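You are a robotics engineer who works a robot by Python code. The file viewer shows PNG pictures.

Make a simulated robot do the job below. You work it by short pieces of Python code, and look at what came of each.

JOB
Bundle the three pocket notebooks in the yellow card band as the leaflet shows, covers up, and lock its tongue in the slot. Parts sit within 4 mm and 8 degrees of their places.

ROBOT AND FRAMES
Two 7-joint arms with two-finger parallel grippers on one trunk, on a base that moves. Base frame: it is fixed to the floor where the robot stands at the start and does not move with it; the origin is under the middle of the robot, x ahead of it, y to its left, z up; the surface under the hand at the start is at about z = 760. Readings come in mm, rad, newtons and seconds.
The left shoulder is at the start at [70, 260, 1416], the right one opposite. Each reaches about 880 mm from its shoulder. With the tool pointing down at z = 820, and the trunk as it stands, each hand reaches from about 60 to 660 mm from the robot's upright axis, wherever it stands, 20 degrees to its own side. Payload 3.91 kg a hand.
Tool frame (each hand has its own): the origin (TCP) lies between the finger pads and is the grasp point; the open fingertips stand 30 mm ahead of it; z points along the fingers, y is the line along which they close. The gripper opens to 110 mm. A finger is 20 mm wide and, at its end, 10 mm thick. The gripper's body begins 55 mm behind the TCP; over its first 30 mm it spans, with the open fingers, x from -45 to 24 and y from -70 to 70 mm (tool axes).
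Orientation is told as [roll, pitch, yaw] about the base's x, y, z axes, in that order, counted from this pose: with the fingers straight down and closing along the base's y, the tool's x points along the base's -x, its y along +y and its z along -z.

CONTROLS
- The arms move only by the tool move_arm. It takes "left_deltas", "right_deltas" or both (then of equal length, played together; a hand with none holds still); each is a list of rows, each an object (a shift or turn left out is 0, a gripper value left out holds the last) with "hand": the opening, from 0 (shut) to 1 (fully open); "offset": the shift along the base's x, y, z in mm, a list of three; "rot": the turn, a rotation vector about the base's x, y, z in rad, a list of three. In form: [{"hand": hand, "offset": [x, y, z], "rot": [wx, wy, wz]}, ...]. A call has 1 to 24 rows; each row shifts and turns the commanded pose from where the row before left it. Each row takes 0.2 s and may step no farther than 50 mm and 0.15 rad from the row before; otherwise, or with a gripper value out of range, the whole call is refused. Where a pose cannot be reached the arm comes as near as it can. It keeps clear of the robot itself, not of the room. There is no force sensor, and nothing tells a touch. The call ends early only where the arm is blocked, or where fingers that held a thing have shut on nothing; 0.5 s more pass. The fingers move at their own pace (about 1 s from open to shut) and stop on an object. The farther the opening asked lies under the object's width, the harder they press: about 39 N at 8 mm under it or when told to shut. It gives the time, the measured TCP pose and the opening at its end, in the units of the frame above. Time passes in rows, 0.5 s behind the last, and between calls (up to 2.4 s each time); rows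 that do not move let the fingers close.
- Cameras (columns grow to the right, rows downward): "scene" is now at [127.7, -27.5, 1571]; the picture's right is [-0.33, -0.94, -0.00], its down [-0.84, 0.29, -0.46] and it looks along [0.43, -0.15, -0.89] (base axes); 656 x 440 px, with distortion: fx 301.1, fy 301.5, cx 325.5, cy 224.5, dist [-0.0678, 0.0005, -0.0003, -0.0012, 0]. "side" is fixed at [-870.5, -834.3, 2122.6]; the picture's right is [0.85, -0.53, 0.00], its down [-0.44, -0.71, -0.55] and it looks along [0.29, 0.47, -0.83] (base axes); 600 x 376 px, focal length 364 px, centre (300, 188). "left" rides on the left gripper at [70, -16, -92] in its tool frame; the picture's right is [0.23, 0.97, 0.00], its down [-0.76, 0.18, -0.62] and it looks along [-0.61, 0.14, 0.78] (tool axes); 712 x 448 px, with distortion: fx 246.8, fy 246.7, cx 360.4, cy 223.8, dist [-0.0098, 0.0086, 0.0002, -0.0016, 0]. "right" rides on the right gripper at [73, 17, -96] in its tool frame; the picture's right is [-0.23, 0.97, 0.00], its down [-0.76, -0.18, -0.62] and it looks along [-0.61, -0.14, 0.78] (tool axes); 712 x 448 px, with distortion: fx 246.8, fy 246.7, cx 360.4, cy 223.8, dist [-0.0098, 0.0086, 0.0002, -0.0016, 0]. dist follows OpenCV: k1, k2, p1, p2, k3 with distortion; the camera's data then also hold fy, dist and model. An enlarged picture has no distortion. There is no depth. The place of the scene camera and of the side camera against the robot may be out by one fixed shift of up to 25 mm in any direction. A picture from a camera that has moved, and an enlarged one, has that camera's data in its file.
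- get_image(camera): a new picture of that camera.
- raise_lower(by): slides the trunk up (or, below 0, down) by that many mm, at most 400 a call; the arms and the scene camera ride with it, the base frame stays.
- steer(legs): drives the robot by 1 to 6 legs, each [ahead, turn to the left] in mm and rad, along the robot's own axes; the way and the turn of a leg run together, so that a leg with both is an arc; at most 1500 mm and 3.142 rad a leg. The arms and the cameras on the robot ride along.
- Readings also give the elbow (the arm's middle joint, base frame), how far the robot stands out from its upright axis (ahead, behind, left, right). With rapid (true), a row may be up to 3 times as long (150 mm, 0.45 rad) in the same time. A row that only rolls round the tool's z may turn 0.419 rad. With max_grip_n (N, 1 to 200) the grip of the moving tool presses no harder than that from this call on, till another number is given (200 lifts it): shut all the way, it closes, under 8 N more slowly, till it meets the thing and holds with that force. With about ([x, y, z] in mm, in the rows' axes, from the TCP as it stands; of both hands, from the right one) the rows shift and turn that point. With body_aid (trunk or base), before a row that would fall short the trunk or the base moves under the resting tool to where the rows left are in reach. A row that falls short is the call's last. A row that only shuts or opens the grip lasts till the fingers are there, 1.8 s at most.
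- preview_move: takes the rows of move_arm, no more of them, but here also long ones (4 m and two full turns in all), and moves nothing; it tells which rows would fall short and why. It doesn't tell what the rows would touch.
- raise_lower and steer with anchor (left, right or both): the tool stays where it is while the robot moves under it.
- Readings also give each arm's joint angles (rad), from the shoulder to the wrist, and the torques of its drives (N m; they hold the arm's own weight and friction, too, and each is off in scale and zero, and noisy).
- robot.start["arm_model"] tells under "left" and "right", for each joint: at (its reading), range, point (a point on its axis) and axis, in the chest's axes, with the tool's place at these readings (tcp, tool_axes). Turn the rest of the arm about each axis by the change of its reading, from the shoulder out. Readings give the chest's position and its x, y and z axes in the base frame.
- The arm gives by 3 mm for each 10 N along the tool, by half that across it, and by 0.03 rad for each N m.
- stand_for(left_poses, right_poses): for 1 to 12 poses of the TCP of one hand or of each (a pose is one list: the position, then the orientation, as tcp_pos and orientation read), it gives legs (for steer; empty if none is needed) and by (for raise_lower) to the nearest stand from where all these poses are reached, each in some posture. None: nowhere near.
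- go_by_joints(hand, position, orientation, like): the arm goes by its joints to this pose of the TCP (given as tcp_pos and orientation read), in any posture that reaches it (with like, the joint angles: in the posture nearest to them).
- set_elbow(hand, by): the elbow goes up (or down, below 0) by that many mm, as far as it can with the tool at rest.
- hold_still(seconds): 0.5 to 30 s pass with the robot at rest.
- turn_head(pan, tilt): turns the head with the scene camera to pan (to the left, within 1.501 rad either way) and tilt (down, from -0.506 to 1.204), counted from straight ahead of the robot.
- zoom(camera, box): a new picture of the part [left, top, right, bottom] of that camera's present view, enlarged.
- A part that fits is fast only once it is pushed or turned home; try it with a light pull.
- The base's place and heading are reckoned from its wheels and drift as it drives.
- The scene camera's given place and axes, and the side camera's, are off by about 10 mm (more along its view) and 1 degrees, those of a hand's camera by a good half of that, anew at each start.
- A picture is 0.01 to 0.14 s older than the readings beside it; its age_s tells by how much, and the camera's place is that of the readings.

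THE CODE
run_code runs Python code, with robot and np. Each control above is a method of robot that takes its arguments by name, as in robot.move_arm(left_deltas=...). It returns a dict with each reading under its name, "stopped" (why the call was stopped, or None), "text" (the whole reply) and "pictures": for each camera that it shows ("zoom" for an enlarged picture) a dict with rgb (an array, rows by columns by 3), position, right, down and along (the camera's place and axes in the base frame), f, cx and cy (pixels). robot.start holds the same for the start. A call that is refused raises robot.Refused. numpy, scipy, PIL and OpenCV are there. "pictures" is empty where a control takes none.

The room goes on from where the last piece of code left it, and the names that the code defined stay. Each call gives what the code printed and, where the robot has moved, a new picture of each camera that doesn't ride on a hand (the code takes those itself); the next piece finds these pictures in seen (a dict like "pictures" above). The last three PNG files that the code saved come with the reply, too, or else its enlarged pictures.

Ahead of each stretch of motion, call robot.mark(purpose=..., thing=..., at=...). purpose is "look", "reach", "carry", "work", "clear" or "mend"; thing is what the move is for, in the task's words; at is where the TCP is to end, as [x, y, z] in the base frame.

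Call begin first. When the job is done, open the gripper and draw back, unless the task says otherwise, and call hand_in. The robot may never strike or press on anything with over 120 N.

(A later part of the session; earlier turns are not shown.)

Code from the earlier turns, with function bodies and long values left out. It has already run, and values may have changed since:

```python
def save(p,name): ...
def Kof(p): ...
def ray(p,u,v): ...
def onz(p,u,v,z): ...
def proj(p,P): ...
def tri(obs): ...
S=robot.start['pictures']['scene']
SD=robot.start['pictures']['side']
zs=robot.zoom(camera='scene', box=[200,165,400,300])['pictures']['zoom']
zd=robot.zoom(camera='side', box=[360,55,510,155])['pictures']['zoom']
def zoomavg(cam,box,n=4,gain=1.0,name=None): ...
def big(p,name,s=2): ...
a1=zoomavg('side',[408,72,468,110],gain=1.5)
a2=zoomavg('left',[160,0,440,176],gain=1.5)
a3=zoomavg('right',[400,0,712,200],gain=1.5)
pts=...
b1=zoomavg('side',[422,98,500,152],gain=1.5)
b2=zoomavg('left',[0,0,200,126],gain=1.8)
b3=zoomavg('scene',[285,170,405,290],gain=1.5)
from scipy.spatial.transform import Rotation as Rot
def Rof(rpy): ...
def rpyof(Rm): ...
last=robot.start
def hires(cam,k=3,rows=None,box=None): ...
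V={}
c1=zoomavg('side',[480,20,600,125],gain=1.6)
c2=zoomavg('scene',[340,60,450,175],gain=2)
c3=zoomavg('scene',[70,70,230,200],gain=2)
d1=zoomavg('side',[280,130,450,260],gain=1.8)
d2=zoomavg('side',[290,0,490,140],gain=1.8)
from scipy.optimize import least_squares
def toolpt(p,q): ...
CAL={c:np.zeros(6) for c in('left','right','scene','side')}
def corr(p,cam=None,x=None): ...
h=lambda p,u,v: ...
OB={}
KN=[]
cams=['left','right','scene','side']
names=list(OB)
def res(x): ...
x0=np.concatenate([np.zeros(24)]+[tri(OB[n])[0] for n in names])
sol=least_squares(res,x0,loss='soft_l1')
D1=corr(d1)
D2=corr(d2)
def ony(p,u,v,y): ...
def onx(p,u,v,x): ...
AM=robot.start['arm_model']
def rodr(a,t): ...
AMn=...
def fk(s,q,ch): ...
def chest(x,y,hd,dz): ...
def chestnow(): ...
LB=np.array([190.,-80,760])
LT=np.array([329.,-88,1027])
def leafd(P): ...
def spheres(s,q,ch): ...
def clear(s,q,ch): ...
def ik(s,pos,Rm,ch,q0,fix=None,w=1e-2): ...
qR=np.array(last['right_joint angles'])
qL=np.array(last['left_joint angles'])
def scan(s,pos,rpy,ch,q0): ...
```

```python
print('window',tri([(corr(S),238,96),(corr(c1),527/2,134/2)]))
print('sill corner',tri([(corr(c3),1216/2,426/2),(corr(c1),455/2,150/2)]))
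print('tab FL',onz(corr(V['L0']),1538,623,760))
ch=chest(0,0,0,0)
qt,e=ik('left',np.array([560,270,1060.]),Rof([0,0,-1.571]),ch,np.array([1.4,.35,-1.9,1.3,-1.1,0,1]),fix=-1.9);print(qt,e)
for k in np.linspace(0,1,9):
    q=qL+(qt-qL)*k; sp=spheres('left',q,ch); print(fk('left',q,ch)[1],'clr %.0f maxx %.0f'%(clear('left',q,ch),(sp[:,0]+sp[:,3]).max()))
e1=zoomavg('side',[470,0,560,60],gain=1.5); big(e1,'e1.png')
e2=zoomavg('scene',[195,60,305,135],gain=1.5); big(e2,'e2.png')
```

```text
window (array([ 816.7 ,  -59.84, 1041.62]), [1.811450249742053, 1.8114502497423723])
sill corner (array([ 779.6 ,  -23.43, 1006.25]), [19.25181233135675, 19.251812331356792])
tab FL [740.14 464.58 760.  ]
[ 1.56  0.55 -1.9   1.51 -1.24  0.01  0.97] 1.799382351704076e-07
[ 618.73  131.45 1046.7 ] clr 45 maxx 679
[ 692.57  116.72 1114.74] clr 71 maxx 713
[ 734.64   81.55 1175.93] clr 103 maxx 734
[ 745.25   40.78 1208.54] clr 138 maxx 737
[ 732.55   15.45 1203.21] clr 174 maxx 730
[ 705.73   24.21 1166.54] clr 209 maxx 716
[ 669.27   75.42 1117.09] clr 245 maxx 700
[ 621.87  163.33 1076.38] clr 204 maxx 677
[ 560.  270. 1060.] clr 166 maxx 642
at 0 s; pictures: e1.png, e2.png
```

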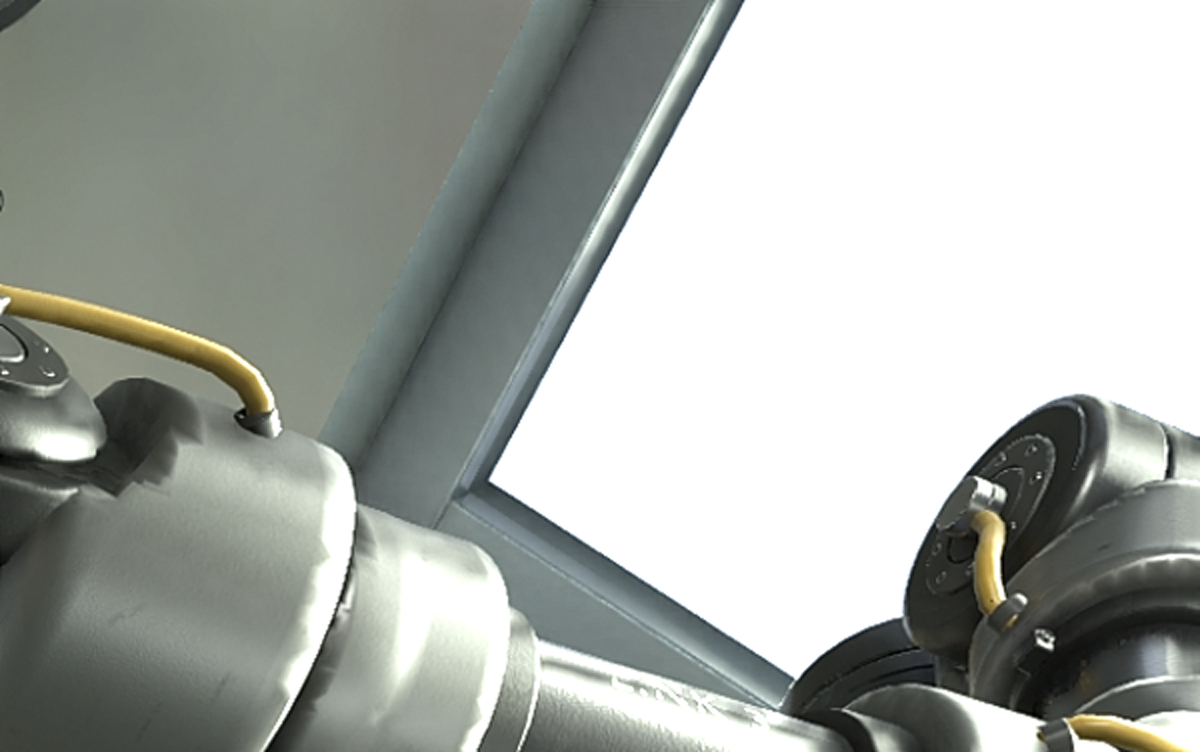

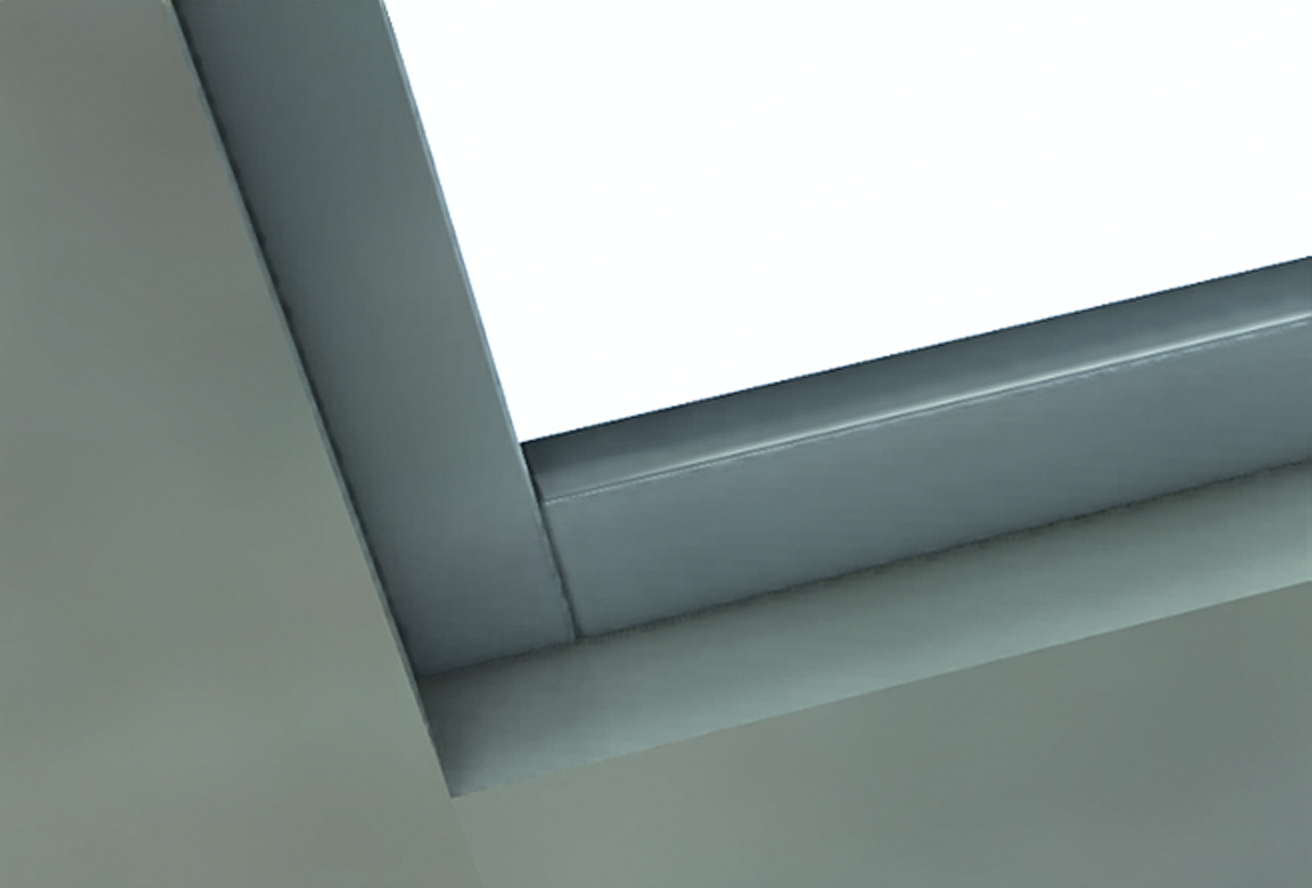

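```python
e1['cam']='side';e2['cam']='scene'
E1=corr(e1);E2=corr(e2)
print(tri([(E1,488/2,480/2),(E2,521/2,443/2)]))
for x in(745,755,765,775):
    print(x,onx(E1,532/2,0,x),onx(E1,320/2,438/2,x),onx(E2,452/2,797/2,x),onx(corr(V['L0']),100,770,x),onx(corr(c1),700/2,335/2,x))
def tips(s,q,ch,w=110):
    P,t,Rm=fk(s,q,ch); return np.array([t+Rm@[x,y*(w/2+10),30] for x in(-10,10) for y in(-1,1)])
for tgt in([430,270,1130.],[470,300,1090.],[500,330,1060.]):
  qt,e=ik('left',np.array(tgt),Rof([0,0,-1.571]),ch,np.array([1.4,.35,-1.9,1.3,-1.1,0,1]),fix=-1.7);print(qt,e)
  for k in np.linspace(0,1,9):
    q=qL+(qt-qL)*k; sp=spheres('left',q,ch); tp=tips('left',q,ch); print(fk('left',q,ch)[1],'clr %.0f maxx %.0f tipx %.0f tipclr %.0f'%(clear('left',q,ch),(sp[:,0]+sp[:,3]).max(),tp[:,0].max(),leafd(tp).min()))
print('null family'); scan('left',[619,133,1045],[0,0,0],ch,qL)
```

```text
(array([ 818.54,  -57.51, 1040.65]), [0.5728144729449434, 0.5728144729449016])
745 [ 745.    -21.93 1235.14] [ 745.    -24.05 1065.64] [ 745.    -17.64 1011.73] [ 745.   -113.05 1008.04] [ 745.   -257.77 1039.24]
755 [ 755.    -16.85 1229.64] [ 755.    -18.98 1059.09] [ 755.    -17.21 1002.78] [ 755.   -124.15 1001.11] [ 755.   -254.15 1032.54]
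765 [ 765.    -11.77 1224.15] [ 765.    -13.92 1052.55] [765.   -16.78 993.83] [ 765.   -135.25  994.19] [ 765.   -250.53 1025.83]
775 [ 775.     -6.68 1218.66] [ 775.     -8.85 1046.01] [775.   -16.35 984.88] [ 775.   -146.35  987.26] [ 775.   -246.9  1019.12]
[ 1.61  0.74 -1.7   2.17 -1.47 -0.04  1.42] 0.15821453557628865
[ 618.73  131.45 1046.7 ] clr 45 maxx 679 tipx 629 tipclr 262
[ 698.73  132.26 1144.97] clr 72 maxx 710 tipx 728 tipclr 367
[ 733.09  101.11 1239.35] clr 107 maxx 720 tipx 776 tipclr 432
[ 724.22   54.77 1296.88] clr 146 maxx 705 tipx 778 tipclr 446
[ 686.42   19.84 1302.14] clr 186 maxx 676 tipx 747 tipclr 406
[ 634.71   20.95 1262.86] clr 228 maxx 642 tipx 703 tipclr 327
[ 576.3    69.7  1203.59] clr 231 maxx 606 tipx 648 tipclr 231
[ 509.64  159.72 1152.58] clr 180 maxx 565 tipx 581 tipclr 136
[ 430.01  270.   1129.98] clr 153 maxx 512 tipx 495 tipclr 74
[ 1.51  0.77 -1.7   1.94 -1.43 -0.1   1.16] 5.027938519786552e-07
[ 618.73  131.45 1046.7 ] clr 45 maxx 679 tipx 629 tipclr 262
[ 694.09  137.8  1126.64] clr 68 maxx 710 tipx 723 tipclr 355
[ 733.19  117.17 1201.93] clr 99 maxx 726 tipx 777 tipclr 413
[ 736.82   83.96 1246.22] clr 133 maxx 722 tipx 791 tipclr 429
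[ 714.03   60.74 1247.33] clr 168 maxx 704 tipx 775 tipclr 400
[ 674.2    68.32 1211.48] clr 207 maxx 679 tipx 741 tipclr 336
[ 621.41  116.57 1158.55] clr 225 maxx 648 tipx 693 tipclr 253
[ 554.18  199.95 1112.14] clr 169 maxx 607 tipx 626 tipclr 159
[ 470.  300. 1090.] clr 128 maxx 552 tipx 535 tipclr 62
[ 1.45  0.79 -1.7   1.75 -1.37 -0.12  0.95] 3.6046764350387737e-07
[ 618.73  131.45 1046.7 ] clr 45 maxx 679 tipx 629 tipclr 262
[ 691.    141.1  1113.42] clr 66 maxx 711 tipx 720 tipclr 348
[ 732.87  127.84 1175.09] clr 94 maxx 731 tipx 777 tipclr 401
[ 744.17  104.56 1209.6 ] clr 125 maxx 734 tipx 799 tipclr 418
[ 730.89   91.   1206.99] clr 157 maxx 724 tipx 793 tipclr 397
[ 699.18  105.16 1172.77] clr 195 maxx 705 tipx 766 tipclr 345
[ 651.16  155.25 1124.02] clr 226 maxx 678 tipx 722 tipclr 273
[ 585.24  235.87 1081.19] clr 170 maxx 638 tipx 657 tipclr 184
[ 500.  330. 1060.] clr 119 maxx 582 tipx 565 tipclr 81
null family
   [ 1.62  0.09 -2.2   1.11 -1.02  0.31  2.67] elb [ 449.  268. 1416.] clr 210
   [ 1.51  0.13 -1.9   1.02 -1.25  0.12  2.49] elb [ 447.  279. 1381.] clr 210
   [ 1.4   0.14 -1.6   0.93 -1.42 -0.11  2.35] elb [ 443.  282. 1349.] clr 210
   [ 0.72 -0.09 -0.4   1.23  0.51 -1.98 -0.12] elb [ 339.  215. 1152.] clr 50
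   [ 0.68 -0.17 -0.1   1.27 -0.17 -1.97  0.34] elb [ 328.  194. 1146.] clr 45
   [ 0.73 -0.25  0.2   1.17 -0.82 -2.01  0.78] elb [ 339.  174. 1163.] clr 61
at 0 s; pictures: none, as the robot has not moved
```

```python
ch=chest(0,0,0,0)
for mid,mr,tgt in [([490,260,1120.],[0,-0.7,0],[520,290,1090.]),([470,300,1130.],[0,-0.8,0],[500,300,1100.])]:
  q=qL.copy()
  for k in np.linspace(0,1,6):
    q,e=ik('left',np.array([619,133,1045.])*(1-k)+k*np.array(mid),Rof(np.array(mr)*k),ch,q); print(' ',q,'e %.1f clr %.0f'%(e,clear('left',q,ch)),fk('left',q,ch)[0][3])
  qm=q
  qt,e=ik('left',np.array(tgt),Rof([0,0,-1.571]),ch,np.array([1.4,.35,-1.9,1.3,-1.1,0,1]),fix=-1.9);print(qt,e)
  for k in np.linspace(0,1,9):
    q=qm+(qt-qm)*k; sp=spheres('left',q,ch); tp=tips('left',q,ch); print(fk('left',q,ch)[1],'clr %.0f maxx %.0f tipx %.0f tipclr %.0f'%(clear('left',q,ch),(sp[:,0]+sp[:,3]).max(),tp[:,0].max(),leafd(tp).min()))
print(robot.preview_move(left_deltas=[{'offset':[-149,167,85],'rot':[0,-0.8,0]}])['text'])
ch=chest(150,30,0,0)
for s,pos,rpy in [('right',[480,-222,1030],[0,0,1.57]),('left',[520,290,1090],[0,0,-1.57])]:
    print(s,pos); scan(s,pos,rpy,ch,qR)
ch=chest(150,30,0,-120)
for s,pos,rpy in [('right',[360,-224,803],[0,0,1.57]),('right',[360,-224,850],[0,0,1.57])]:
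    print(s,pos); scan(s,pos,rpy,ch,qR)
```

```text
[ 0.68 -0.17 -0.11  1.27 -0.16 -1.97  0.33] e 0.0 clr 45 [ 328.15  194.82 1145.78]
  [ 0.55 -0.14 -0.08  1.56 -0.23 -1.99  0.34] e 0.0 clr 27 [ 292.04  206.   1113.15]
  [ 0.44 -0.11 -0.06  1.8  -0.25 -1.98  0.31] e 0.0 clr 34 [ 257.66  217.6  1088.97]
  [ 0.34 -0.09 -0.02  2.   -0.27 -1.93  0.26] e 0.0 clr 56 [ 223.09  224.75 1070.59]
  [ 0.23 -0.09  0.05  2.18 -0.25 -1.86  0.17] e 0.0 clr 78 [ 187.28  227.41 1056.57]
  [ 0.13 -0.11  0.12  2.33 -0.16 -1.76 -0.01] e 0.0 clr 99 [ 150.2   221.6  1047.06]
[ 1.63  0.66 -1.9   1.74 -1.28 -0.    1.07] 3.5314715393882057e-07
[ 490.  260. 1120.] clr 99 maxx 481 tipx 517 tipclr 161
[ 564.69  176.11 1211.72] clr 60 maxx 544 tipx 609 tipclr 275
[ 586.96   76.78 1278.53] clr 27 maxx 567 tipx 642 tipclr 327
[ 572.92  -10.5  1295.11] clr 44 maxx 565 tipx 636 tipclr 317
[ 548.6   -57.34 1259.01] clr 94 maxx 558 tipx 615 tipclr 263
[ 534.36  -44.62 1191.34] clr 157 maxx 562 tipx 602 tipclr 198
[ 534.05   30.06 1124.98] clr 156 maxx 578 tipx 603 tipclr 156
[ 535.3   151.   1087.67] clr 149 maxx 597 tipx 605 tipclr 135
[ 520.  290. 1090.] clr 156 maxx 602 tipx 585 tipclr 108
  [ 0.68 -0.17 -0.11  1.27 -0.16 -1.97  0.33] e 0.0 clr 45 [ 328.15  194.82 1145.78]
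  [ 0.53 -0.13 -0.07  1.6  -0.23 -1.99  0.33] e 0.0 clr 26 [ 286.55  209.01 1108.68]
  [ 0.41 -0.1  -0.03  1.87 -0.25 -1.97  0.27] e 0.0 clr 40 [ 246.81  221.66 1082.48]
  [ 0.29 -0.09  0.05  2.09 -0.25 -1.9   0.17] e 0.0 clr 67 [ 206.71  227.41 1063.52]
  [ 0.18 -0.1   0.13  2.28 -0.14 -1.8  -0.03] e 0.0 clr 91 [ 165.89  225.7  1050.42]
  [ 0.08 -0.14  0.19  2.42  0.19 -1.69 -0.42] e 0.0 clr 96 [ 130.79  213.79 1044.25]
[ 1.66  0.72 -1.9   1.84 -1.29 -0.01  1.11] 4.2019574188482637e-07
[ 470.  300. 1130.] clr 96 maxx 454 tipx 498 tipclr 153
[ 555.04  221.76 1236.73] clr 70 maxx 527 tipx 597 tipclr 284
[ 582.68  116.04 1323.4 ] clr 30 maxx 554 tipx 632 tipclr 360
[ 566.28   11.82 1354.18] clr 40 maxx 550 tipx 624 tipclr 363
[ 535.61  -55.08 1318.79] clr 92 maxx 539 tipx 597 tipclr 303
[ 517.08  -56.29 1238.76] clr 159 maxx 540 tipx 580 tipclr 218
[ 516.88   16.53 1154.77] clr 163 maxx 557 tipx 583 tipclr 154
[ 519.14  146.96 1103.56] clr 148 maxx 579 tipx 588 tipclr 123
[ 500.  300. 1100.] clr 152 maxx 582 tipx 565 tipclr 93
left hand would fall short: row 1 (row 1: the arm would meet the robot's body; short by 179.0 mm and 0.611 rad; another posture of the arm reaches the last pose; with body_aid the robot looks for a place from which the rows are in reach)
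right [480, -222, 1030]
   [ 1.57  0.6  -2.2   2.37 -1.1  -0.43  1.66] elb [ 546. -424. 1399.] clr 149
   [ 1.39  0.68 -1.9   2.37 -1.35 -0.42  1.67] elb [ 525. -445. 1349.] clr 149
left [520, 290, 1090]
   [ 1.79  0.64 -2.2   2.35 -1.08 -0.21  1.61] elb [ 535.  495. 1468.] clr 156
   [ 1.6   0.71 -1.9   2.35 -1.33 -0.2   1.62] elb [ 525.  516. 1416.] clr 156
right [360, -224, 803]
   [ 1.08  0.6  -2.2   2.34 -1.13 -0.91  1.66] elb [ 499. -423. 1125.] clr 83
   [ 0.89  0.68 -1.9   2.34 -1.39 -0.91  1.67] elb [ 456. -444. 1091.] clr 83
   [-0.54  0.08 -0.1   2.33  0.09 -1.79 -1.53] elb [  53. -258.  956.] clr 82
   [-0.52 -0.2   0.2   2.33 -0.3  -1.79 -1.54] elb [  60. -163.  958.] clr 81
right [360, -224, 850]
   [ 1.17  0.52 -2.2   2.51 -1.35 -0.87  2.01] elb [ 526. -397. 1146.] clr 80
   [-0.51  0.09 -0.1   2.47  0.07 -1.96 -1.51] elb [  64. -260.  951.] clr 80
   [-0.49 -0.22  0.2   2.47 -0.26 -1.96 -1.61] elb [  71. -153.  955.] clr 77
at 0 s; pictures: scene, side
```

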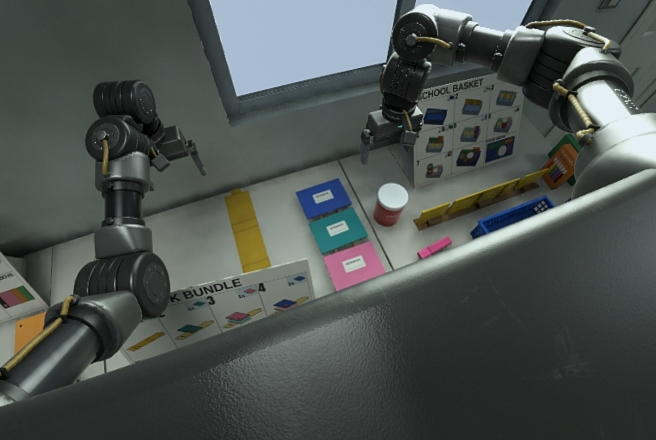

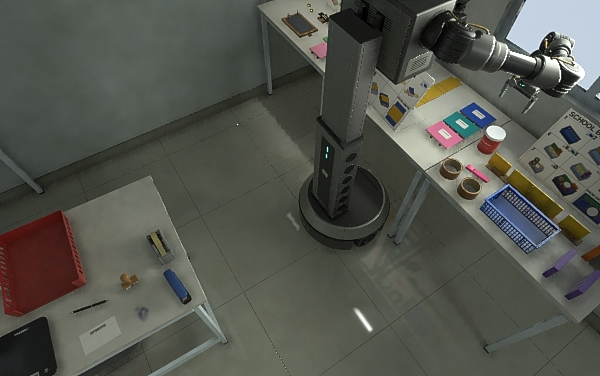

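```python
hd=0.45; ch=chest(0,0,hd,0)
def segd(P,a,b):
    t=np.clip((P-a)@(b-a)/((b-a)@(b-a)),0,1); return np.linalg.norm(P-a-t*(b-a))
for tgt in([470,280,1150.],[520,260,1150.],[540,240,1120.],[540,260,1200.]):
 for fx in(-1.7,-1.9):
  tw=ch[1]@np.array(tgt)
  qt,e=ik('left',tw,Rof([0,0,-1.571+hd]),ch,np.array([1.4,.35,-1.9,1.3,-1.1,0,1]),fix=fx)
  a=fk('left',qL,ch)[1]; o=[]
  for k in np.linspace(0,1,17):
    q=qL+(qt-qL)*k; sp=spheres('left',q,ch); tp=tips('left',q,ch); o.append([segd(fk('left',q,ch)[1],a,tw),-clear('left',q,ch),(sp[:,0]+sp[:,3]).max(),tp[:,0].max(),-leafd(tp).min()])
  print(tgt,tw,qt,'%.1f'%e,np.max(o,0))
ch=chest(116,27,0,-130)
for s,pos,rpy in [('right',[360,-224,850],[0,0,1.57]),('right',[532,35,790],[0,0,1.57]),('left',[650,35,790],[0,0,-3.14]),('left',[690,35,790],[0,0,0]),('right',[650,35,790],[0,0,3.14])]:
    print(s,pos); scan(s,pos,rpy,ch,qR)
```

```text
[470, 280, 1150.0] [ 301.42  456.56 1150.  ] [ 1.67  0.74 -1.72  2.01 -1.47  0.03  1.27] 0.7 [ 293.26 -103.72  617.09  673.95 -100.62]
[470, 280, 1150.0] [ 301.42  456.56 1150.  ] [ 1.78  0.71 -1.9   2.02 -1.33  0.06  1.29] 0.0 [ 314.18 -103.72  622.36  680.73 -100.3 ]
[520, 260, 1150.0] [ 355.14  460.3  1150.  ] [ 1.66  0.63 -1.71  1.78 -1.47  0.05  1.15] 0.5 [ 280.47 -103.72  624.78  690.9  -104.99]
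[520, 260, 1150.0] [ 355.14  460.3  1150.  ] [ 1.77  0.6  -1.9   1.8  -1.32  0.11  1.18] 0.0 [ 303.81 -103.72  630.26  698.58 -103.56]
[540, 240, 1120.0] [ 381.85  450.99 1120.  ] [ 1.58  0.55 -1.7   1.65 -1.45 -0.    1.1 ] 0.0 [ 256.77 -103.72  631.84  696.3   -80.17]
[540, 240, 1120.0] [ 381.85  450.99 1120.  ] [ 1.69  0.53 -1.9   1.68 -1.29  0.08  1.14] 0.0 [ 283.28 -103.72  637.01  704.53  -78.33]
[540, 260, 1200.0] [ 373.15  469.   1200.  ] [ 1.79  0.6  -1.77  1.72 -1.47  0.17  1.11] 2.9 [ 302.37 -103.72  635.03  704.33 -150.27]
[540, 260, 1200.0] [ 373.15  469.   1200.  ] [ 1.87  0.58 -1.9   1.73 -1.37  0.22  1.13] 0.0 [ 319.52 -103.72  638.52  709.64 -149.96]
right [360, -224, 850]
   [ 1.28  0.55 -2.2   2.46 -1.23 -0.75  1.86] elb [ 502. -410. 1174.] clr 80
right [532, 35, 790]
   [ 1.37 -0.14 -2.2   1.48 -0.96 -0.15  1.64] elb [ 545. -154. 1193.] clr 141
   [ 1.2  -0.05 -1.9   1.42 -1.21 -0.32  1.48] elb [ 533. -183. 1141.] clr 141
   [ 1.03 -0.02 -1.6   1.36 -1.43 -0.52  1.35] elb [ 509. -195. 1091.] clr 130
   [ 0.19 -0.26 -0.4   1.53 -0.59 -1.85 -0.55] elb [ 281. -126.  935.] clr -35
   [ 0.22 -0.4  -0.1   1.41 -1.26 -1.95 -0.13] elb [293. -83. 954.] clr -73
left [650, 35, 790]
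   [ 1.35 -0.17 -2.2   1.   -0.95  0.11 -0.3 ] elb [ 542.  200. 1187.] clr 146
   [ 1.24 -0.12 -1.9   0.91 -1.15 -0.09 -0.5 ] elb [ 534.  213. 1155.] clr 126
   [ 1.13 -0.1  -1.6   0.83 -1.28 -0.33 -0.68] elb [ 523.  219. 1127.] clr 106
   [ 1.03 -0.1  -1.3   0.77 -1.36 -0.59 -0.84] elb [ 511.  220. 1102.] clr 85
   [ 0.94 -0.12 -1.    0.73 -1.41 -0.86 -0.99] elb [ 496.  217. 1079.] clr 65
   [ 0.84 -0.15 -0.7   0.73 -1.41 -1.15 -1.15] elb [ 478.  212. 1056.] clr 43
   [ 0.72 -0.2  -0.4   0.8  -1.32 -1.44 -1.4 ] elb [ 451.  202. 1028.] clr 15
left [690, 35, 790]
   [ 1.29 -0.25 -2.2   0.66 -1.    0.24  2.64] elb [ 527.  169. 1169.] clr 133
   [ 1.21 -0.25 -1.9   0.5  -1.15  0.03  2.39] elb [ 519.  165. 1150.] clr 120
   [ 1.15 -0.25 -1.6   0.39 -1.22 -0.22  2.18] elb [ 513.  163. 1140.] clr 112
   [ 1.1  -0.24 -1.3   0.36 -1.23 -0.49  2.01] elb [ 512.  170. 1131.] clr 105
   [ 1.03 -0.21 -1.    0.4  -1.22 -0.78  1.87] elb [ 508.  184. 1114.] clr 93
   [ 0.94 -0.19 -0.7   0.49 -1.16 -1.08  1.7 ] elb [ 496.  196. 1087.] clr 71
   [ 0.6  -0.29 -0.4   0.94  0.15 -1.59  0.33] elb [ 411.  169. 1004.] clr -20
right [650, 35, 790]
   [ 1.34 -0.21 -2.2   0.93 -0.97  0.13 -0.31] elb [ 536. -129. 1184.] clr 164
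   [ 1.23 -0.17 -1.9   0.84 -1.15 -0.08 -0.52] elb [ 529. -140. 1154.] clr 149
   [ 1.13 -0.15 -1.6   0.76 -1.27 -0.32 -0.7 ] elb [ 520. -145. 1128.] clr 134
   [ 1.04 -0.15 -1.3   0.7  -1.34 -0.59 -0.86] elb [ 508. -147. 1105.] clr 118
   [ 0.95 -0.16 -1.    0.67 -1.37 -0.87 -1.02] elb [ 495. -147. 1084.] clr 101
   [ 0.85 -0.18 -0.7   0.69 -1.35 -1.16 -1.19] elb [ 478. -145. 1060.] clr 81
   [ 0.71 -0.22 -0.4   0.8  -1.22 -1.46 -1.48] elb [ 447. -137. 1028.] clr 50
at 0 s; pictures: none, as the robot has not moved
```

```python
np.set_printoptions(precision=3,suppress=True,linewidth=170)
def show(r=None):
    r=r or last
    print('stopped:',r.get('stopped'),'t',r.get('time_s'))
    for s in('left','right'):
        if s+'_tcp_pos' in r: print(s,r[s+'_tcp_pos'],r[s+'_orientation'],'w',r[s+'_gripper_width'],'q',r[s+'_joint angles'],'elb',r[s+'_elbow'],'tq',r[s+'_joint torques'],'clr %.0f'%clear(s,np.array(r[s+'_joint angles']),chestnow()))
    print(r.get('robot x, y, heading'),r.get('chest position'))
robot.mark(purpose='reach',thing='yellow card band',at=[596,307,1020])
last=robot.steer(legs=[[0,0.45]]); show()
ch=chestnow(); hd=last['robot x, y, heading'][2]
tw=ch[1]@np.array([480,280,0.])+[0,0,1150]
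qt,e=ik('left',tw,Rof([0,0,-1.571+hd]),ch,np.array([1.4,.35,-1.9,1.3,-1.1,0,1]),fix=-1.9); print(tw,qt,e)
if not last['stopped'] and abs(hd-.45)<.05:
  try:
    last=robot.go_by_joints(hand='left',position=tw.tolist(),orientation=[0,0,-1.571+hd],like=qt.tolist()); show(); print(last['text'][:300])
  except robot.Refused as ex: print('REFUSED',ex)
```

```text
stopped: None t 2.2
left [502.5, 384.0, 1046.4] [-0.002, 0.002, 0.44] w 109.9 q [0.682, -0.168, -0.106, 1.269, -0.159, -1.969, 0.335] elb [214.2, 316.3, 1145.3] tq [20.92, -5.12, 0.79, 8.55, 0.09, 0.08, 0.05] clr 103
right [631.8, -96.3, 1029.4] [0.0, -0.001, 0.442] w 109.9 q [1.248, 0.771, -1.438, 1.506, -1.461, -0.222, 2.279] elb [528.3, -305.9, 1326.5] tq [20.78, 3.79, 7.31, 2.13, 0.09, -0.09, -0.05] clr 225
[1.5, 0.1, 0.445] [-0.1, 1.1, 1415.6]
[ 314.012  458.456 1149.688] [ 1.781  0.7   -1.9    1.983 -1.332  0.07   1.267] 5.343476932612934e-07
stopped: None t 6.2
left [313.9, 458.8, 1149.5] [0.002, -0.002, -1.129] w 109.9 q [1.859, 0.682, -2.028, 1.993, -1.23, 0.093, 1.276] elb [132.3, 590.6, 1491.4] tq [18.54, -3.79, 8.24, 0.29, 0.07, 0.22, 0.08] clr 201
right [632.4, -96.3, 1029.5] [0.0, -0.001, 0.442] w 109.9 q [1.248, 0.771, -1.433, 1.508, -1.464, -0.223, 2.279] elb [529.6, -304.4, 1325.0] tq [20.69, 3.77, 7.39, 1.83, 0.2, -0.06, -0.08] clr 226
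[1.5, 0.1, 0.445] [-0.2, -0.6, 1415.8]
time_s: 6.2
left_tcp_pos: [313.9, 458.8, 1149.5]
left_orientation: [0.002, -0.002, -1.129]
left_gripper_width: 109.9
left_joint angles: [1.859, 0.682, -2.028, 1.993, -1.23, 0.093, 1.276]
left_joint torques: [18.54, -3.79, 8.24, 0.29, 0.07, 0.22, 0.08]
left_elbow: [132.3, 590.6, 1491.4]
right_tcp_pos
at 6 s; pictures: scene, side
```

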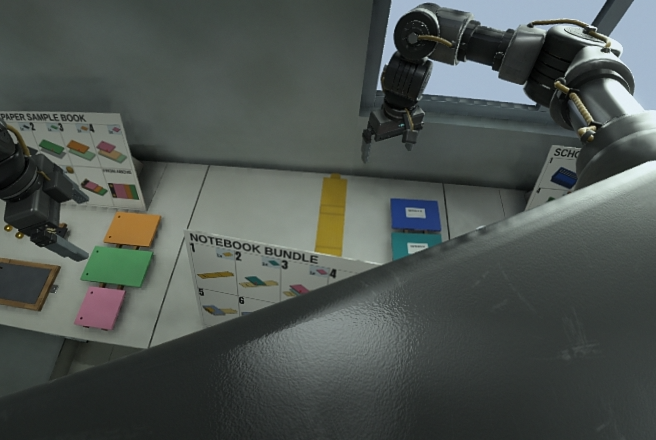

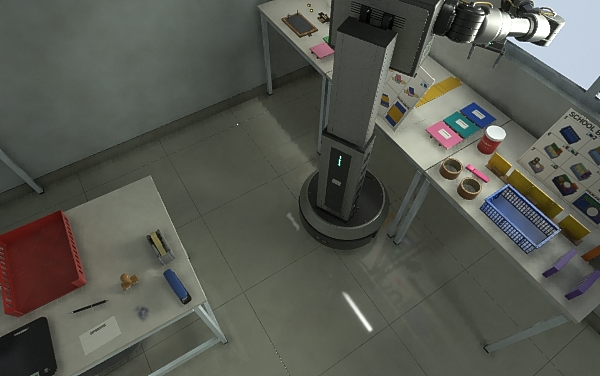

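```python
f1=zoomavg('scene',[180,225,330,330],gain=1.8); big(f1,'f1.png'); f1['cam']='scene'
f2=zoomavg('scene',[190,278,270,332],gain=2.0); big(f2,'f2.png')
V['R1']=hires('right'); save(V['R1'],'r1.png')
print(onz(corr(seen['scene'],'scene'),185,230,1027))
```

```text
[ 373.484  320.107 1027.   ]
at 6 s; pictures: f1.png, f2.png
```

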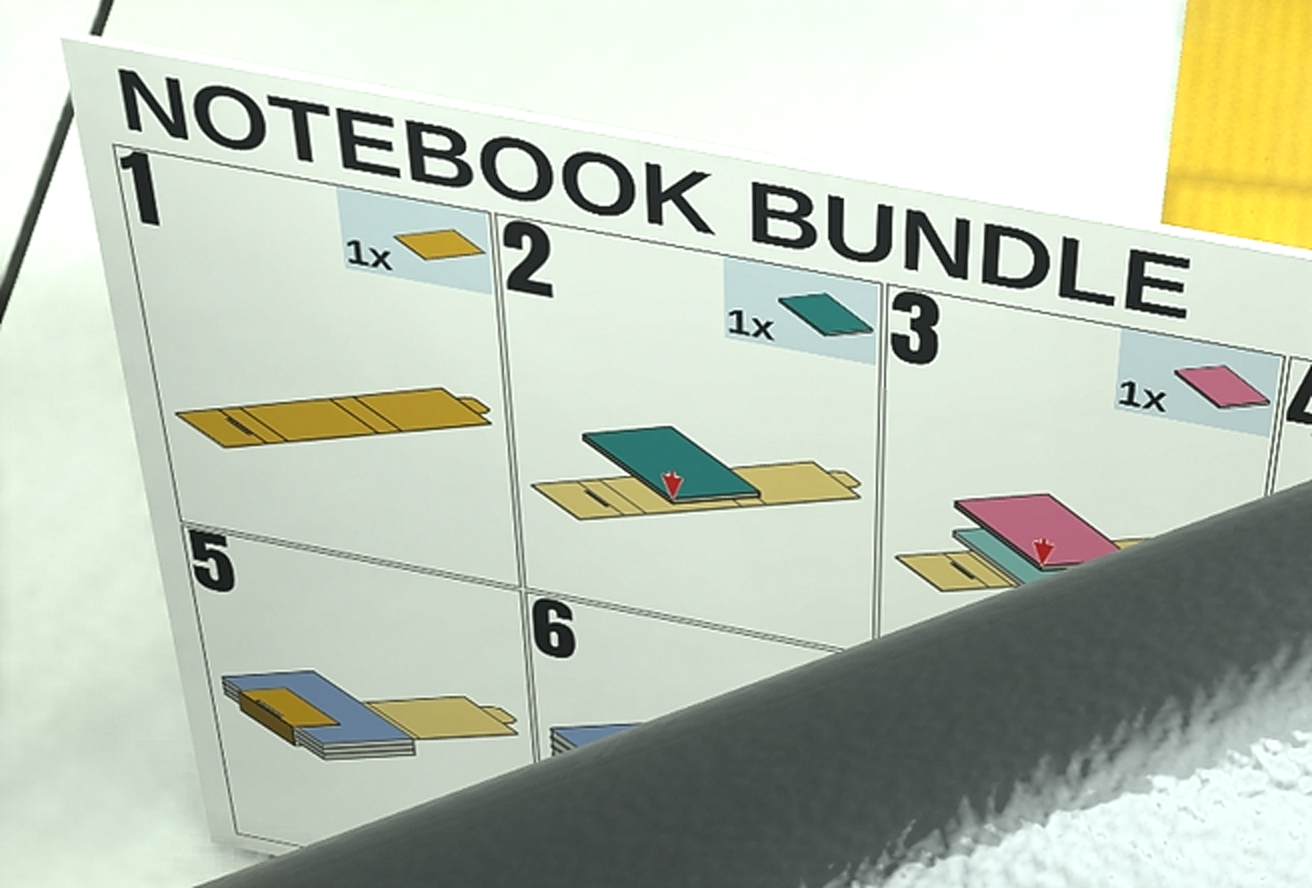

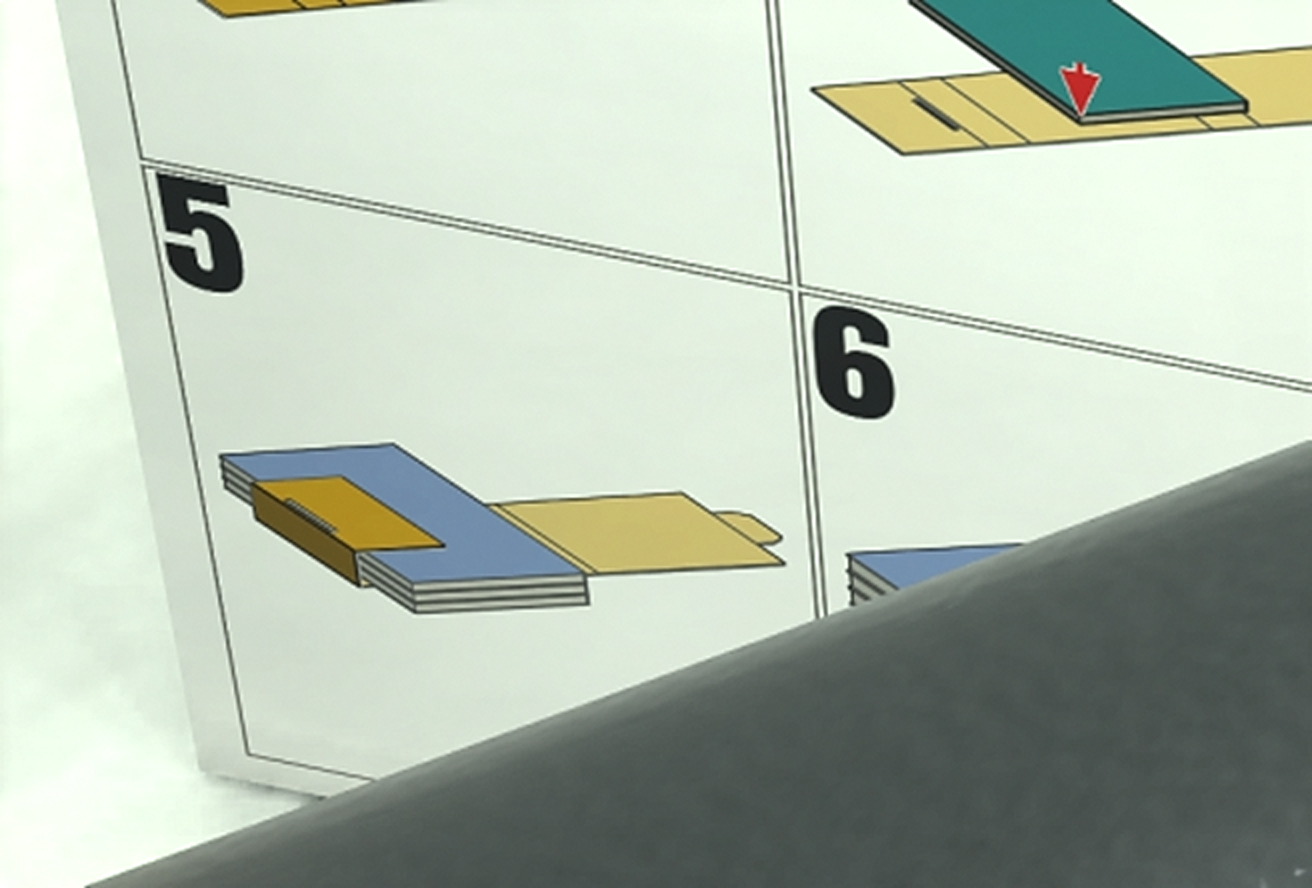

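```python
LB=np.array([186.,-70,760]);LT=np.array([330.,-88,1027])
def leafd(P):
    P=np.atleast_2d(P); u=LT-LB; Lu=np.linalg.norm(u); u=u/Lu; w=np.array([0.11,1,0]); w/=np.linalg.norm(w)
    a=np.clip((P-LB)@u,0,Lu); b=np.clip((P-LB)@w,0,420)
    return np.linalg.norm(P-LB-a[:,None]*u-b[:,None]*w,axis=1)
def pose(s): return np.array(last[s+'_tcp_pos'],float),Rof(last[s+'_orientation'])
def rows_from(p0,R0_,way):
    rows=[]
    for w in way:
        p,Rm=np.array(w[0],float),w[1]
        r={'offset':(p-p0).tolist(),'rot':Rot.from_matrix(Rm@R0_.T).as_rotvec().tolist()}
        if len(w)>2 and w[2] is not None: r['hand']=float(np.clip(w[2]/110,0,1))
        rows.append(r); p0,R0_=p,Rm
    return rows
def line(a,b,n=None,w=None,step=35,astep=.13,ease=False):
    pa,Ra=np.array(a[0],float),a[1]; pb,Rb=np.array(b[0],float),b[1]
    rv=Rot.from_matrix(Rb@Ra.T).as_rotvec()
    if n is None: n=max(1,int(np.ceil(max(np.linalg.norm(pb-pa)/step,np.linalg.norm(rv)/astep))))
    ks=np.arange(1,n+1)/n
    if ease: ks=1-(1-ks)**1.6
    return [(pa+(pb-pa)*k,Rot.from_rotvec(rv*k).as_matrix()@Ra,w) for k in ks]
CMD={}
def go(left=None,right=None,preview=False,quiet=False,**kw):
    global last
    ways={s:list(w) for s,w in(('left',left),('right',right)) if w}
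    n=max(len(w) for w in ways.values()); args={}
    for s,w in ways.items():
        w+= [(w[-1][0],w[-1][1],None)]*(n-len(w))
        args[s+'_deltas']=rows_from(*CMD[s],w)
    if preview: return robot.preview_move(**args)['text']
    last=robot.move_arm(**args,**kw)
    for s,w in ways.items():
        CMD[s]=(np.array(w[-1][0],float),w[-1][1])
        print(s,'err',pose(s)[0]-CMD[s][0],Rot.from_matrix(pose(s)[1]@CMD[s][1].T).as_rotvec())
    if not quiet or last['stopped']: show()
    if last['stopped']: print(last['text'])
robot.mark(purpose='reach',thing='teal notebook',at=[480,-222,799])
last=robot.steer(legs=[[120,-0.445]]); show()
CMD={s:pose(s) for s in('left','right')}
wr=line(CMD['right'],([480,-222,1030],Rof([0,0,1.571+.043])),astep=.148)
print(go(right=wr,preview=True))
```

```text
stopped: stopped in leg 1: the robot was blocked (the scanner: something stands in the base's way); the commanded pose is now the measured one t 11.9
left [518.9, 363.1, 1149.1] [0.001, -0.003, -1.442] w 109.9 q [1.859, 0.682, -2.026, 1.993, -1.23, 0.093, 1.274] elb [386.5, 542.9, 1491.5] tq [19.28, -4.01, 7.66, -0.16, 0.09, 0.24, 0.26] clr 195
right [650.3, -262.3, 1029.4] [0.0, -0.001, 0.13] w 109.9 q [1.248, 0.771, -1.433, 1.508, -1.464, -0.223, 2.279] elb [491.6, -429.7, 1325.4] tq [20.88, 3.49, 7.19, 1.96, 0.12, -0.02, -0.07] clr 288
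[80.4, 23.5, 0.131] [79.3, 23.7, 1415.8]
every row is in reach
at 12 s; pictures: scene, side
```

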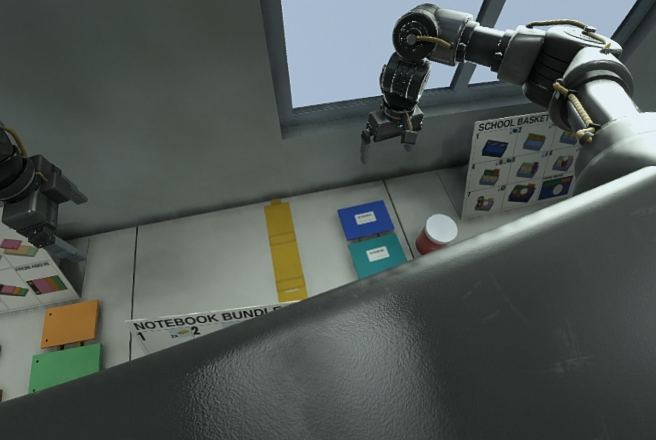

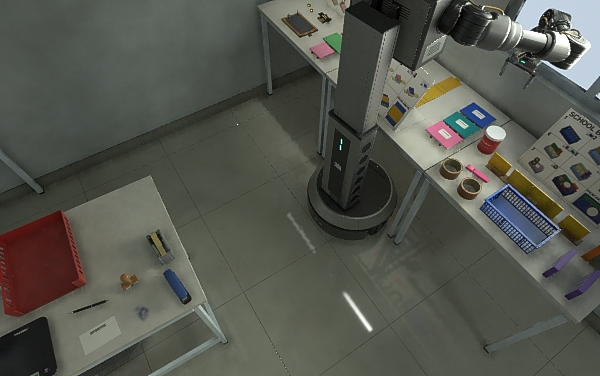

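```python
np.set_printoptions(precision=2)
ch=chest(80,23.6,0.131,-150)
for s,pos,rpy in [('right',[360,-224,850],[0,0,1.57]),('right',[532,35,790],[0,0,1.57]),('right',[415,35,790],[0,0,3.14]),('left',[650,35,790],[0,0,-3.14]),('left',[550,35,830],[0,0,-3.14]),('right',[680,35,790],[0,0,3.14])]:
    print(s,pos); scan(s,pos,rpy,ch,qR)
np.set_printoptions(precision=3)
g1=zoomavg('scene',[205,190,375,310],gain=1.5); big(g1,'g1.png'); g1['cam']='scene'
V['R2']=hires('right')
V['L2']=hires('left'); save(V['L2'],'l2.png')
```

```text
right [360, -224, 850]
right [532, 35, 790]
   [ 1.43  0.   -2.2   1.55 -0.94 -0.12  1.69] elb [ 549. -152. 1197.] clr 133
   [ 1.27  0.09 -1.9   1.5  -1.2  -0.27  1.55] elb [ 540. -181. 1145.] clr 133
   [ 1.1   0.12 -1.6   1.45 -1.42 -0.45  1.43] elb [ 520. -195. 1095.] clr 128
   [ 0.22 -0.17 -0.4   1.62 -0.21 -1.9  -0.81] elb [ 282. -135.  911.] clr -19
   [ 0.22 -0.31 -0.1   1.56 -0.85 -1.95 -0.46] elb [276. -92. 923.] clr -64
right [415, 35, 790]
   [ 1.38 -0.07 -2.2   1.86 -1.02 -0.35  0.46] elb [ 538. -125. 1177.] clr 25
   [ 1.17  0.04 -1.9   1.83 -1.34 -0.47  0.36] elb [ 524. -165. 1111.] clr 25
   [ 0.03 -0.04 -0.7   1.91 -0.02 -1.96 -2.29] elb [ 215. -186.  890.] clr -23
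   [-0.06 -0.22 -0.4   1.9  -0.57 -1.99 -2.08] elb [ 178. -132.  898.] clr -46
left [650, 35, 790]
   [ 1.02 -0.36 -0.7   0.27 -1.   -1.06 -1.66] elb [ 440.  179. 1106.] clr 38
   [ 0.75 -0.35 -0.4   0.7  -0.55 -1.51 -2.19] elb [ 392.  185. 1029.] clr -43
left [550, 35, 830]
   [ 1.51 -0.25 -2.2   1.33 -0.96  0.09 -0.08] elb [ 486.  221. 1227.] clr 145
   [ 1.35 -0.18 -1.9   1.25 -1.23 -0.11 -0.26] elb [ 481.  243. 1178.] clr 114
   [ 1.2  -0.15 -1.6   1.17 -1.45 -0.35 -0.4 ] elb [ 467.  250. 1130.] clr 68
   [ 0.37 -0.36 -0.4   1.41 -0.49 -1.93 -2.3 ] elb [285. 167. 950.] clr -48
right [680, 35, 790]
   [ 1.37 -0.1  -2.2   0.81 -0.98  0.24 -0.38] elb [ 534. -114. 1174.] clr 147
   [ 1.28 -0.08 -1.9   0.7  -1.16  0.04 -0.6 ] elb [ 528. -118. 1150.] clr 133
   [ 1.2  -0.08 -1.6   0.59 -1.26 -0.2  -0.79] elb [ 522. -119. 1131.] clr 122
   [ 1.14 -0.08 -1.3   0.53 -1.32 -0.47 -0.95] elb [ 516. -122. 1115.] clr 113
   [ 1.07 -0.08 -1.    0.51 -1.33 -0.74 -1.1 ] elb [ 510. -127. 1099.] clr 103
   [ 0.98 -0.08 -0.7   0.54 -1.31 -1.03 -1.25] elb [ 499. -132. 1078.] clr 89
   [ 0.88 -0.11 -0.4   0.63 -1.23 -1.32 -1.45] elb [ 480. -133. 1049.] clr 67
at 12 s; pictures: g1.png
```

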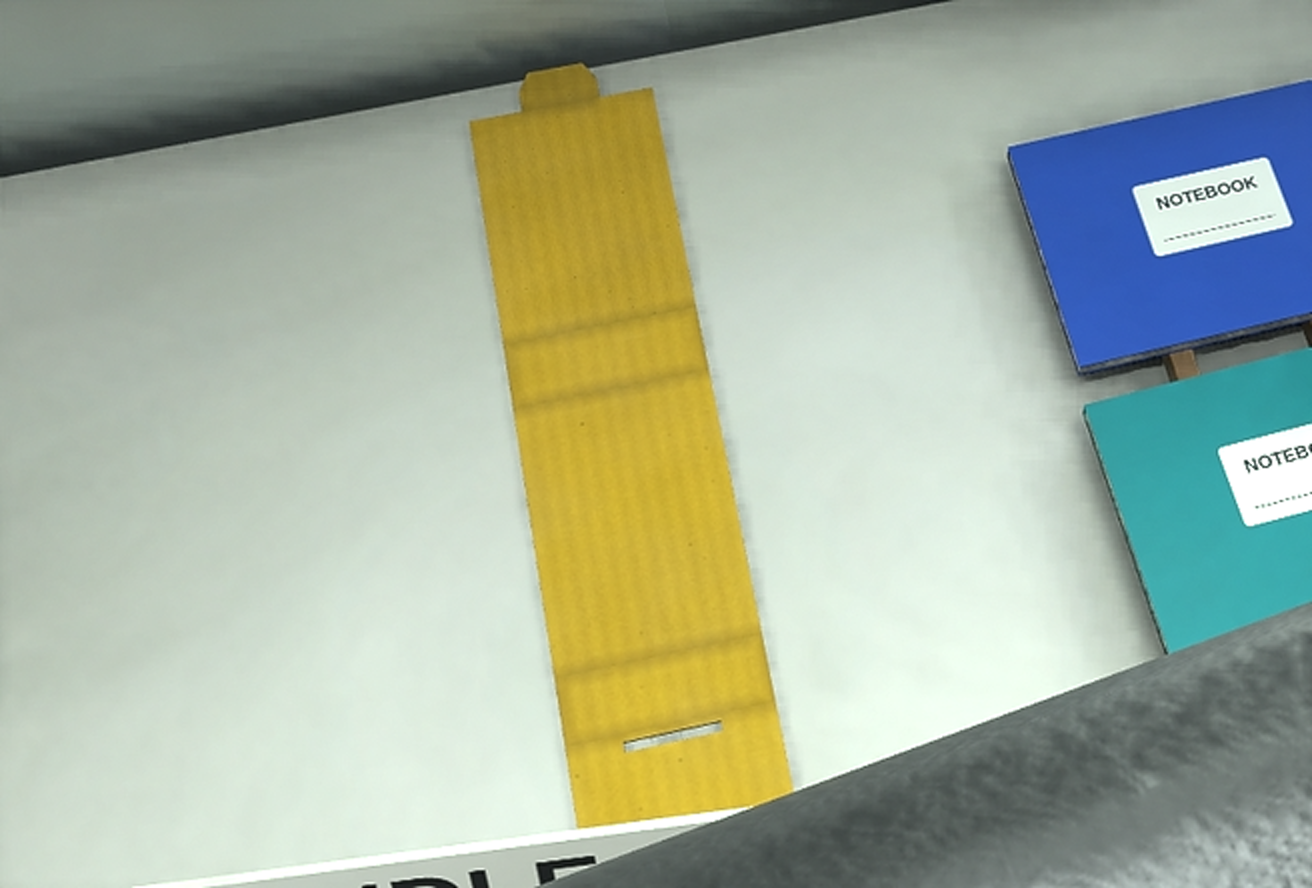

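```python
ch=chest(80,23.6,0,-150)
np.set_printoptions(precision=2)
for s,pos,rpy in [('right',[360,-224,850],[0,0,1.57]),('right',[532,35,790],[0,0,1.57]),('left',[650,35,790],[0,0,-3.14]),('right',[650,35,790],[0,0,3.14])]:
    print(s,pos); scan(s,pos,rpy,ch,qR)
np.set_printoptions(precision=3)
last=robot.steer(legs=[[0,-0.135]]); show()
if not last['stopped']:
    CMD={s:pose(s) for s in('left','right')}
    wr=line(CMD['right'],([480,-222,1030],Rof([0,0,1.571+.043])),astep=.148)
    pv=go(right=wr,preview=True); print(pv)
    if 'every row' in pv:
        go(right=wr)
        V['R3']=hires('right'); save(V['R3'],'r3.png')
        V['L3']=hires('left'); save(V['L3'],'l3.png')
```

```text
right [360, -224, 850]
   [ 1.41  0.56 -2.2   2.43 -1.17 -0.62  1.78] elb [ 476. -417. 1196.] clr 80
   [ 1.22  0.64 -1.9   2.44 -1.44 -0.59  1.81] elb [ 448. -440. 1147.] clr 80
right [532, 35, 790]
   [ 1.42 -0.15 -2.2   1.4  -0.95 -0.05  1.58] elb [ 513. -154. 1194.] clr 133
   [ 1.27 -0.07 -1.9   1.34 -1.2  -0.23  1.42] elb [ 505. -180. 1144.] clr 133
   [ 1.1  -0.04 -1.6   1.27 -1.41 -0.44  1.28] elb [ 486. -191. 1096.] clr 115
   [ 0.28 -0.27 -0.4   1.47 -0.46 -1.87 -0.66] elb [ 277. -123.  927.] clr -33
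   [ 0.32 -0.4  -0.1   1.35 -1.15 -1.95 -0.22] elb [288. -87. 946.] clr -70
left [650, 35, 790]
   [ 1.36 -0.2  -2.2   0.83 -0.99  0.22 -0.41] elb [ 504.  183. 1173.] clr 117
   [ 1.27 -0.18 -1.9   0.71 -1.17  0.01 -0.63] elb [ 498.  188. 1148.] clr 98
   [ 1.19 -0.17 -1.6   0.61 -1.28 -0.24 -0.82] elb [ 491.  190. 1128.] clr 82
   [ 1.11 -0.17 -1.3   0.55 -1.33 -0.51 -0.98] elb [ 484.  192. 1111.] clr 68
   [ 1.04 -0.16 -1.    0.53 -1.34 -0.8  -1.13] elb [ 476.  196. 1093.] clr 54
   [ 0.95 -0.17 -0.7   0.57 -1.32 -1.09 -1.29] elb [ 464.  200. 1070.] clr 32
   [ 0.83 -0.2  -0.4   0.67 -1.21 -1.4  -1.52] elb [ 441.  197. 1038.] clr -2
right [650, 35, 790]
   [ 1.34 -0.28 -2.2   0.7  -1.02  0.25 -0.44] elb [ 493. -109. 1165.] clr 128
   [ 1.25 -0.27 -1.9   0.56 -1.18  0.03 -0.69] elb [ 486. -108. 1144.] clr 112
   [ 1.19 -0.27 -1.6   0.44 -1.26 -0.22 -0.89] elb [ 480. -106. 1131.] clr 102
   [ 1.13 -0.26 -1.3   0.4  -1.28 -0.5  -1.05] elb [ 477. -111. 1121.] clr 95
   [ 1.06 -0.24 -1.    0.42 -1.28 -0.79 -1.19] elb [ 474. -122. 1104.] clr 87
   [ 0.97 -0.22 -0.7   0.49 -1.23 -1.09 -1.35] elb [ 463. -133. 1079.] clr 73
   [ 0.82 -0.24 -0.4   0.66 -1.08 -1.42 -1.62] elb [ 437. -134. 1039.] clr 41
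stopped: None t 13.6
left [560.2, 303.0, 1149.9] [0.001, -0.001, -1.573] w 109.9 q [1.859, 0.682, -2.026, 1.991, -1.23, 0.093, 1.274] elb [449.3, 500.0, 1490.8] tq [18.94, -3.38, 8.11, 0.43, 0.0, 0.05, 0.16] clr 216
right [607.0, -335.0, 1028.8] [0.001, 0.001, 0.0] w 109.9 q [1.248, 0.771, -1.433, 1.508, -1.464, -0.223, 2.279] elb [428.9, -478.4, 1326.0] tq [20.6, 3.51, 7.46, 2.18, 0.19, -0.02, -0.03] clr 298
[79.0, 20.8, 0.001] [78.9, 23.5, 1415.8]
every row is in reach
right err [ 1.  -0.5 -0.3] [ 0.    -0.004  0.001]
stopped: None t 16.2
left [559.3, 303.6, 1149.2] [0.001, -0.003, -1.573] w 109.9 q [1.859, 0.682, -2.026, 1.991, -1.232, 0.094, 1.274] elb [449.3, 500.0, 1490.8] tq [19.58, -2.75, 8.96, 0.27, 0.05, 0.26, 0.12] clr 214
right [481.0, -222.5, 1029.7] [-0.004, 0.0, 1.615] w 109.9 q [1.515, 0.635, -1.991, 2.131, -1.201, -0.279, 1.41] elb [471.0, -440.7, 1386.2] tq [19.18, 0.99, 6.39, 1.81, 0.15, 0.01, -0.05] clr 150
[79.0, 20.8, 0.001] [79.6, 24.4, 1414.5]
at 16 s; pictures: scene, side
```

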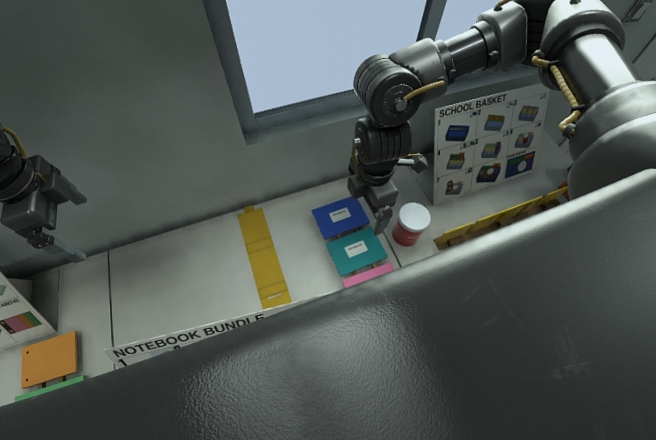

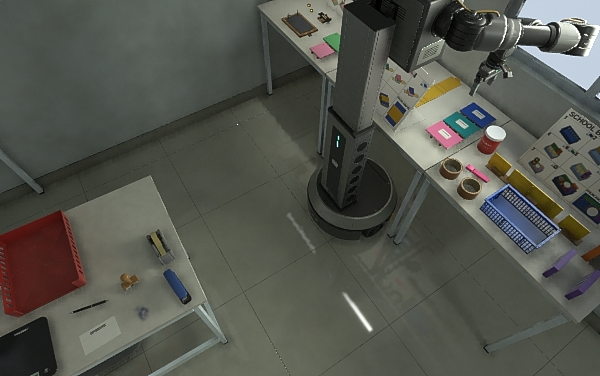

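```python
last=robot.raise_lower(by=-150); show()
CMD={s:pose(s) for s in('left','right')}
V['R4']=hires('right'); save(V['R4'],'r4.png')
V['L4']=hires('left'); save(V['L4'],'l4.png')
```

```text
stopped: None t 18.5
left [560.9, 303.8, 1001.0] [0.003, -0.003, -1.573] w 109.9 q [1.859, 0.684, -2.023, 1.991, -1.234, 0.094, 1.272] elb [450.3, 499.0, 1340.3] tq [18.5, -3.99, 7.45, -0.33, 0.17, 0.04, 0.16] clr 118
right [481.3, -222.6, 881.5] [-0.003, 0.0, 1.611] w 109.9 q [1.515, 0.635, -1.99, 2.129, -1.201, -0.278, 1.412] elb [469.2, -440.8, 1237.3] tq [18.44, -0.14, 5.89, 1.92, 0.23, -0.15, -0.13] clr 138
[79.0, 20.8, 0.001] [79.9, 21.9, 1264.8]
at 19 s; pictures: scene, side
```

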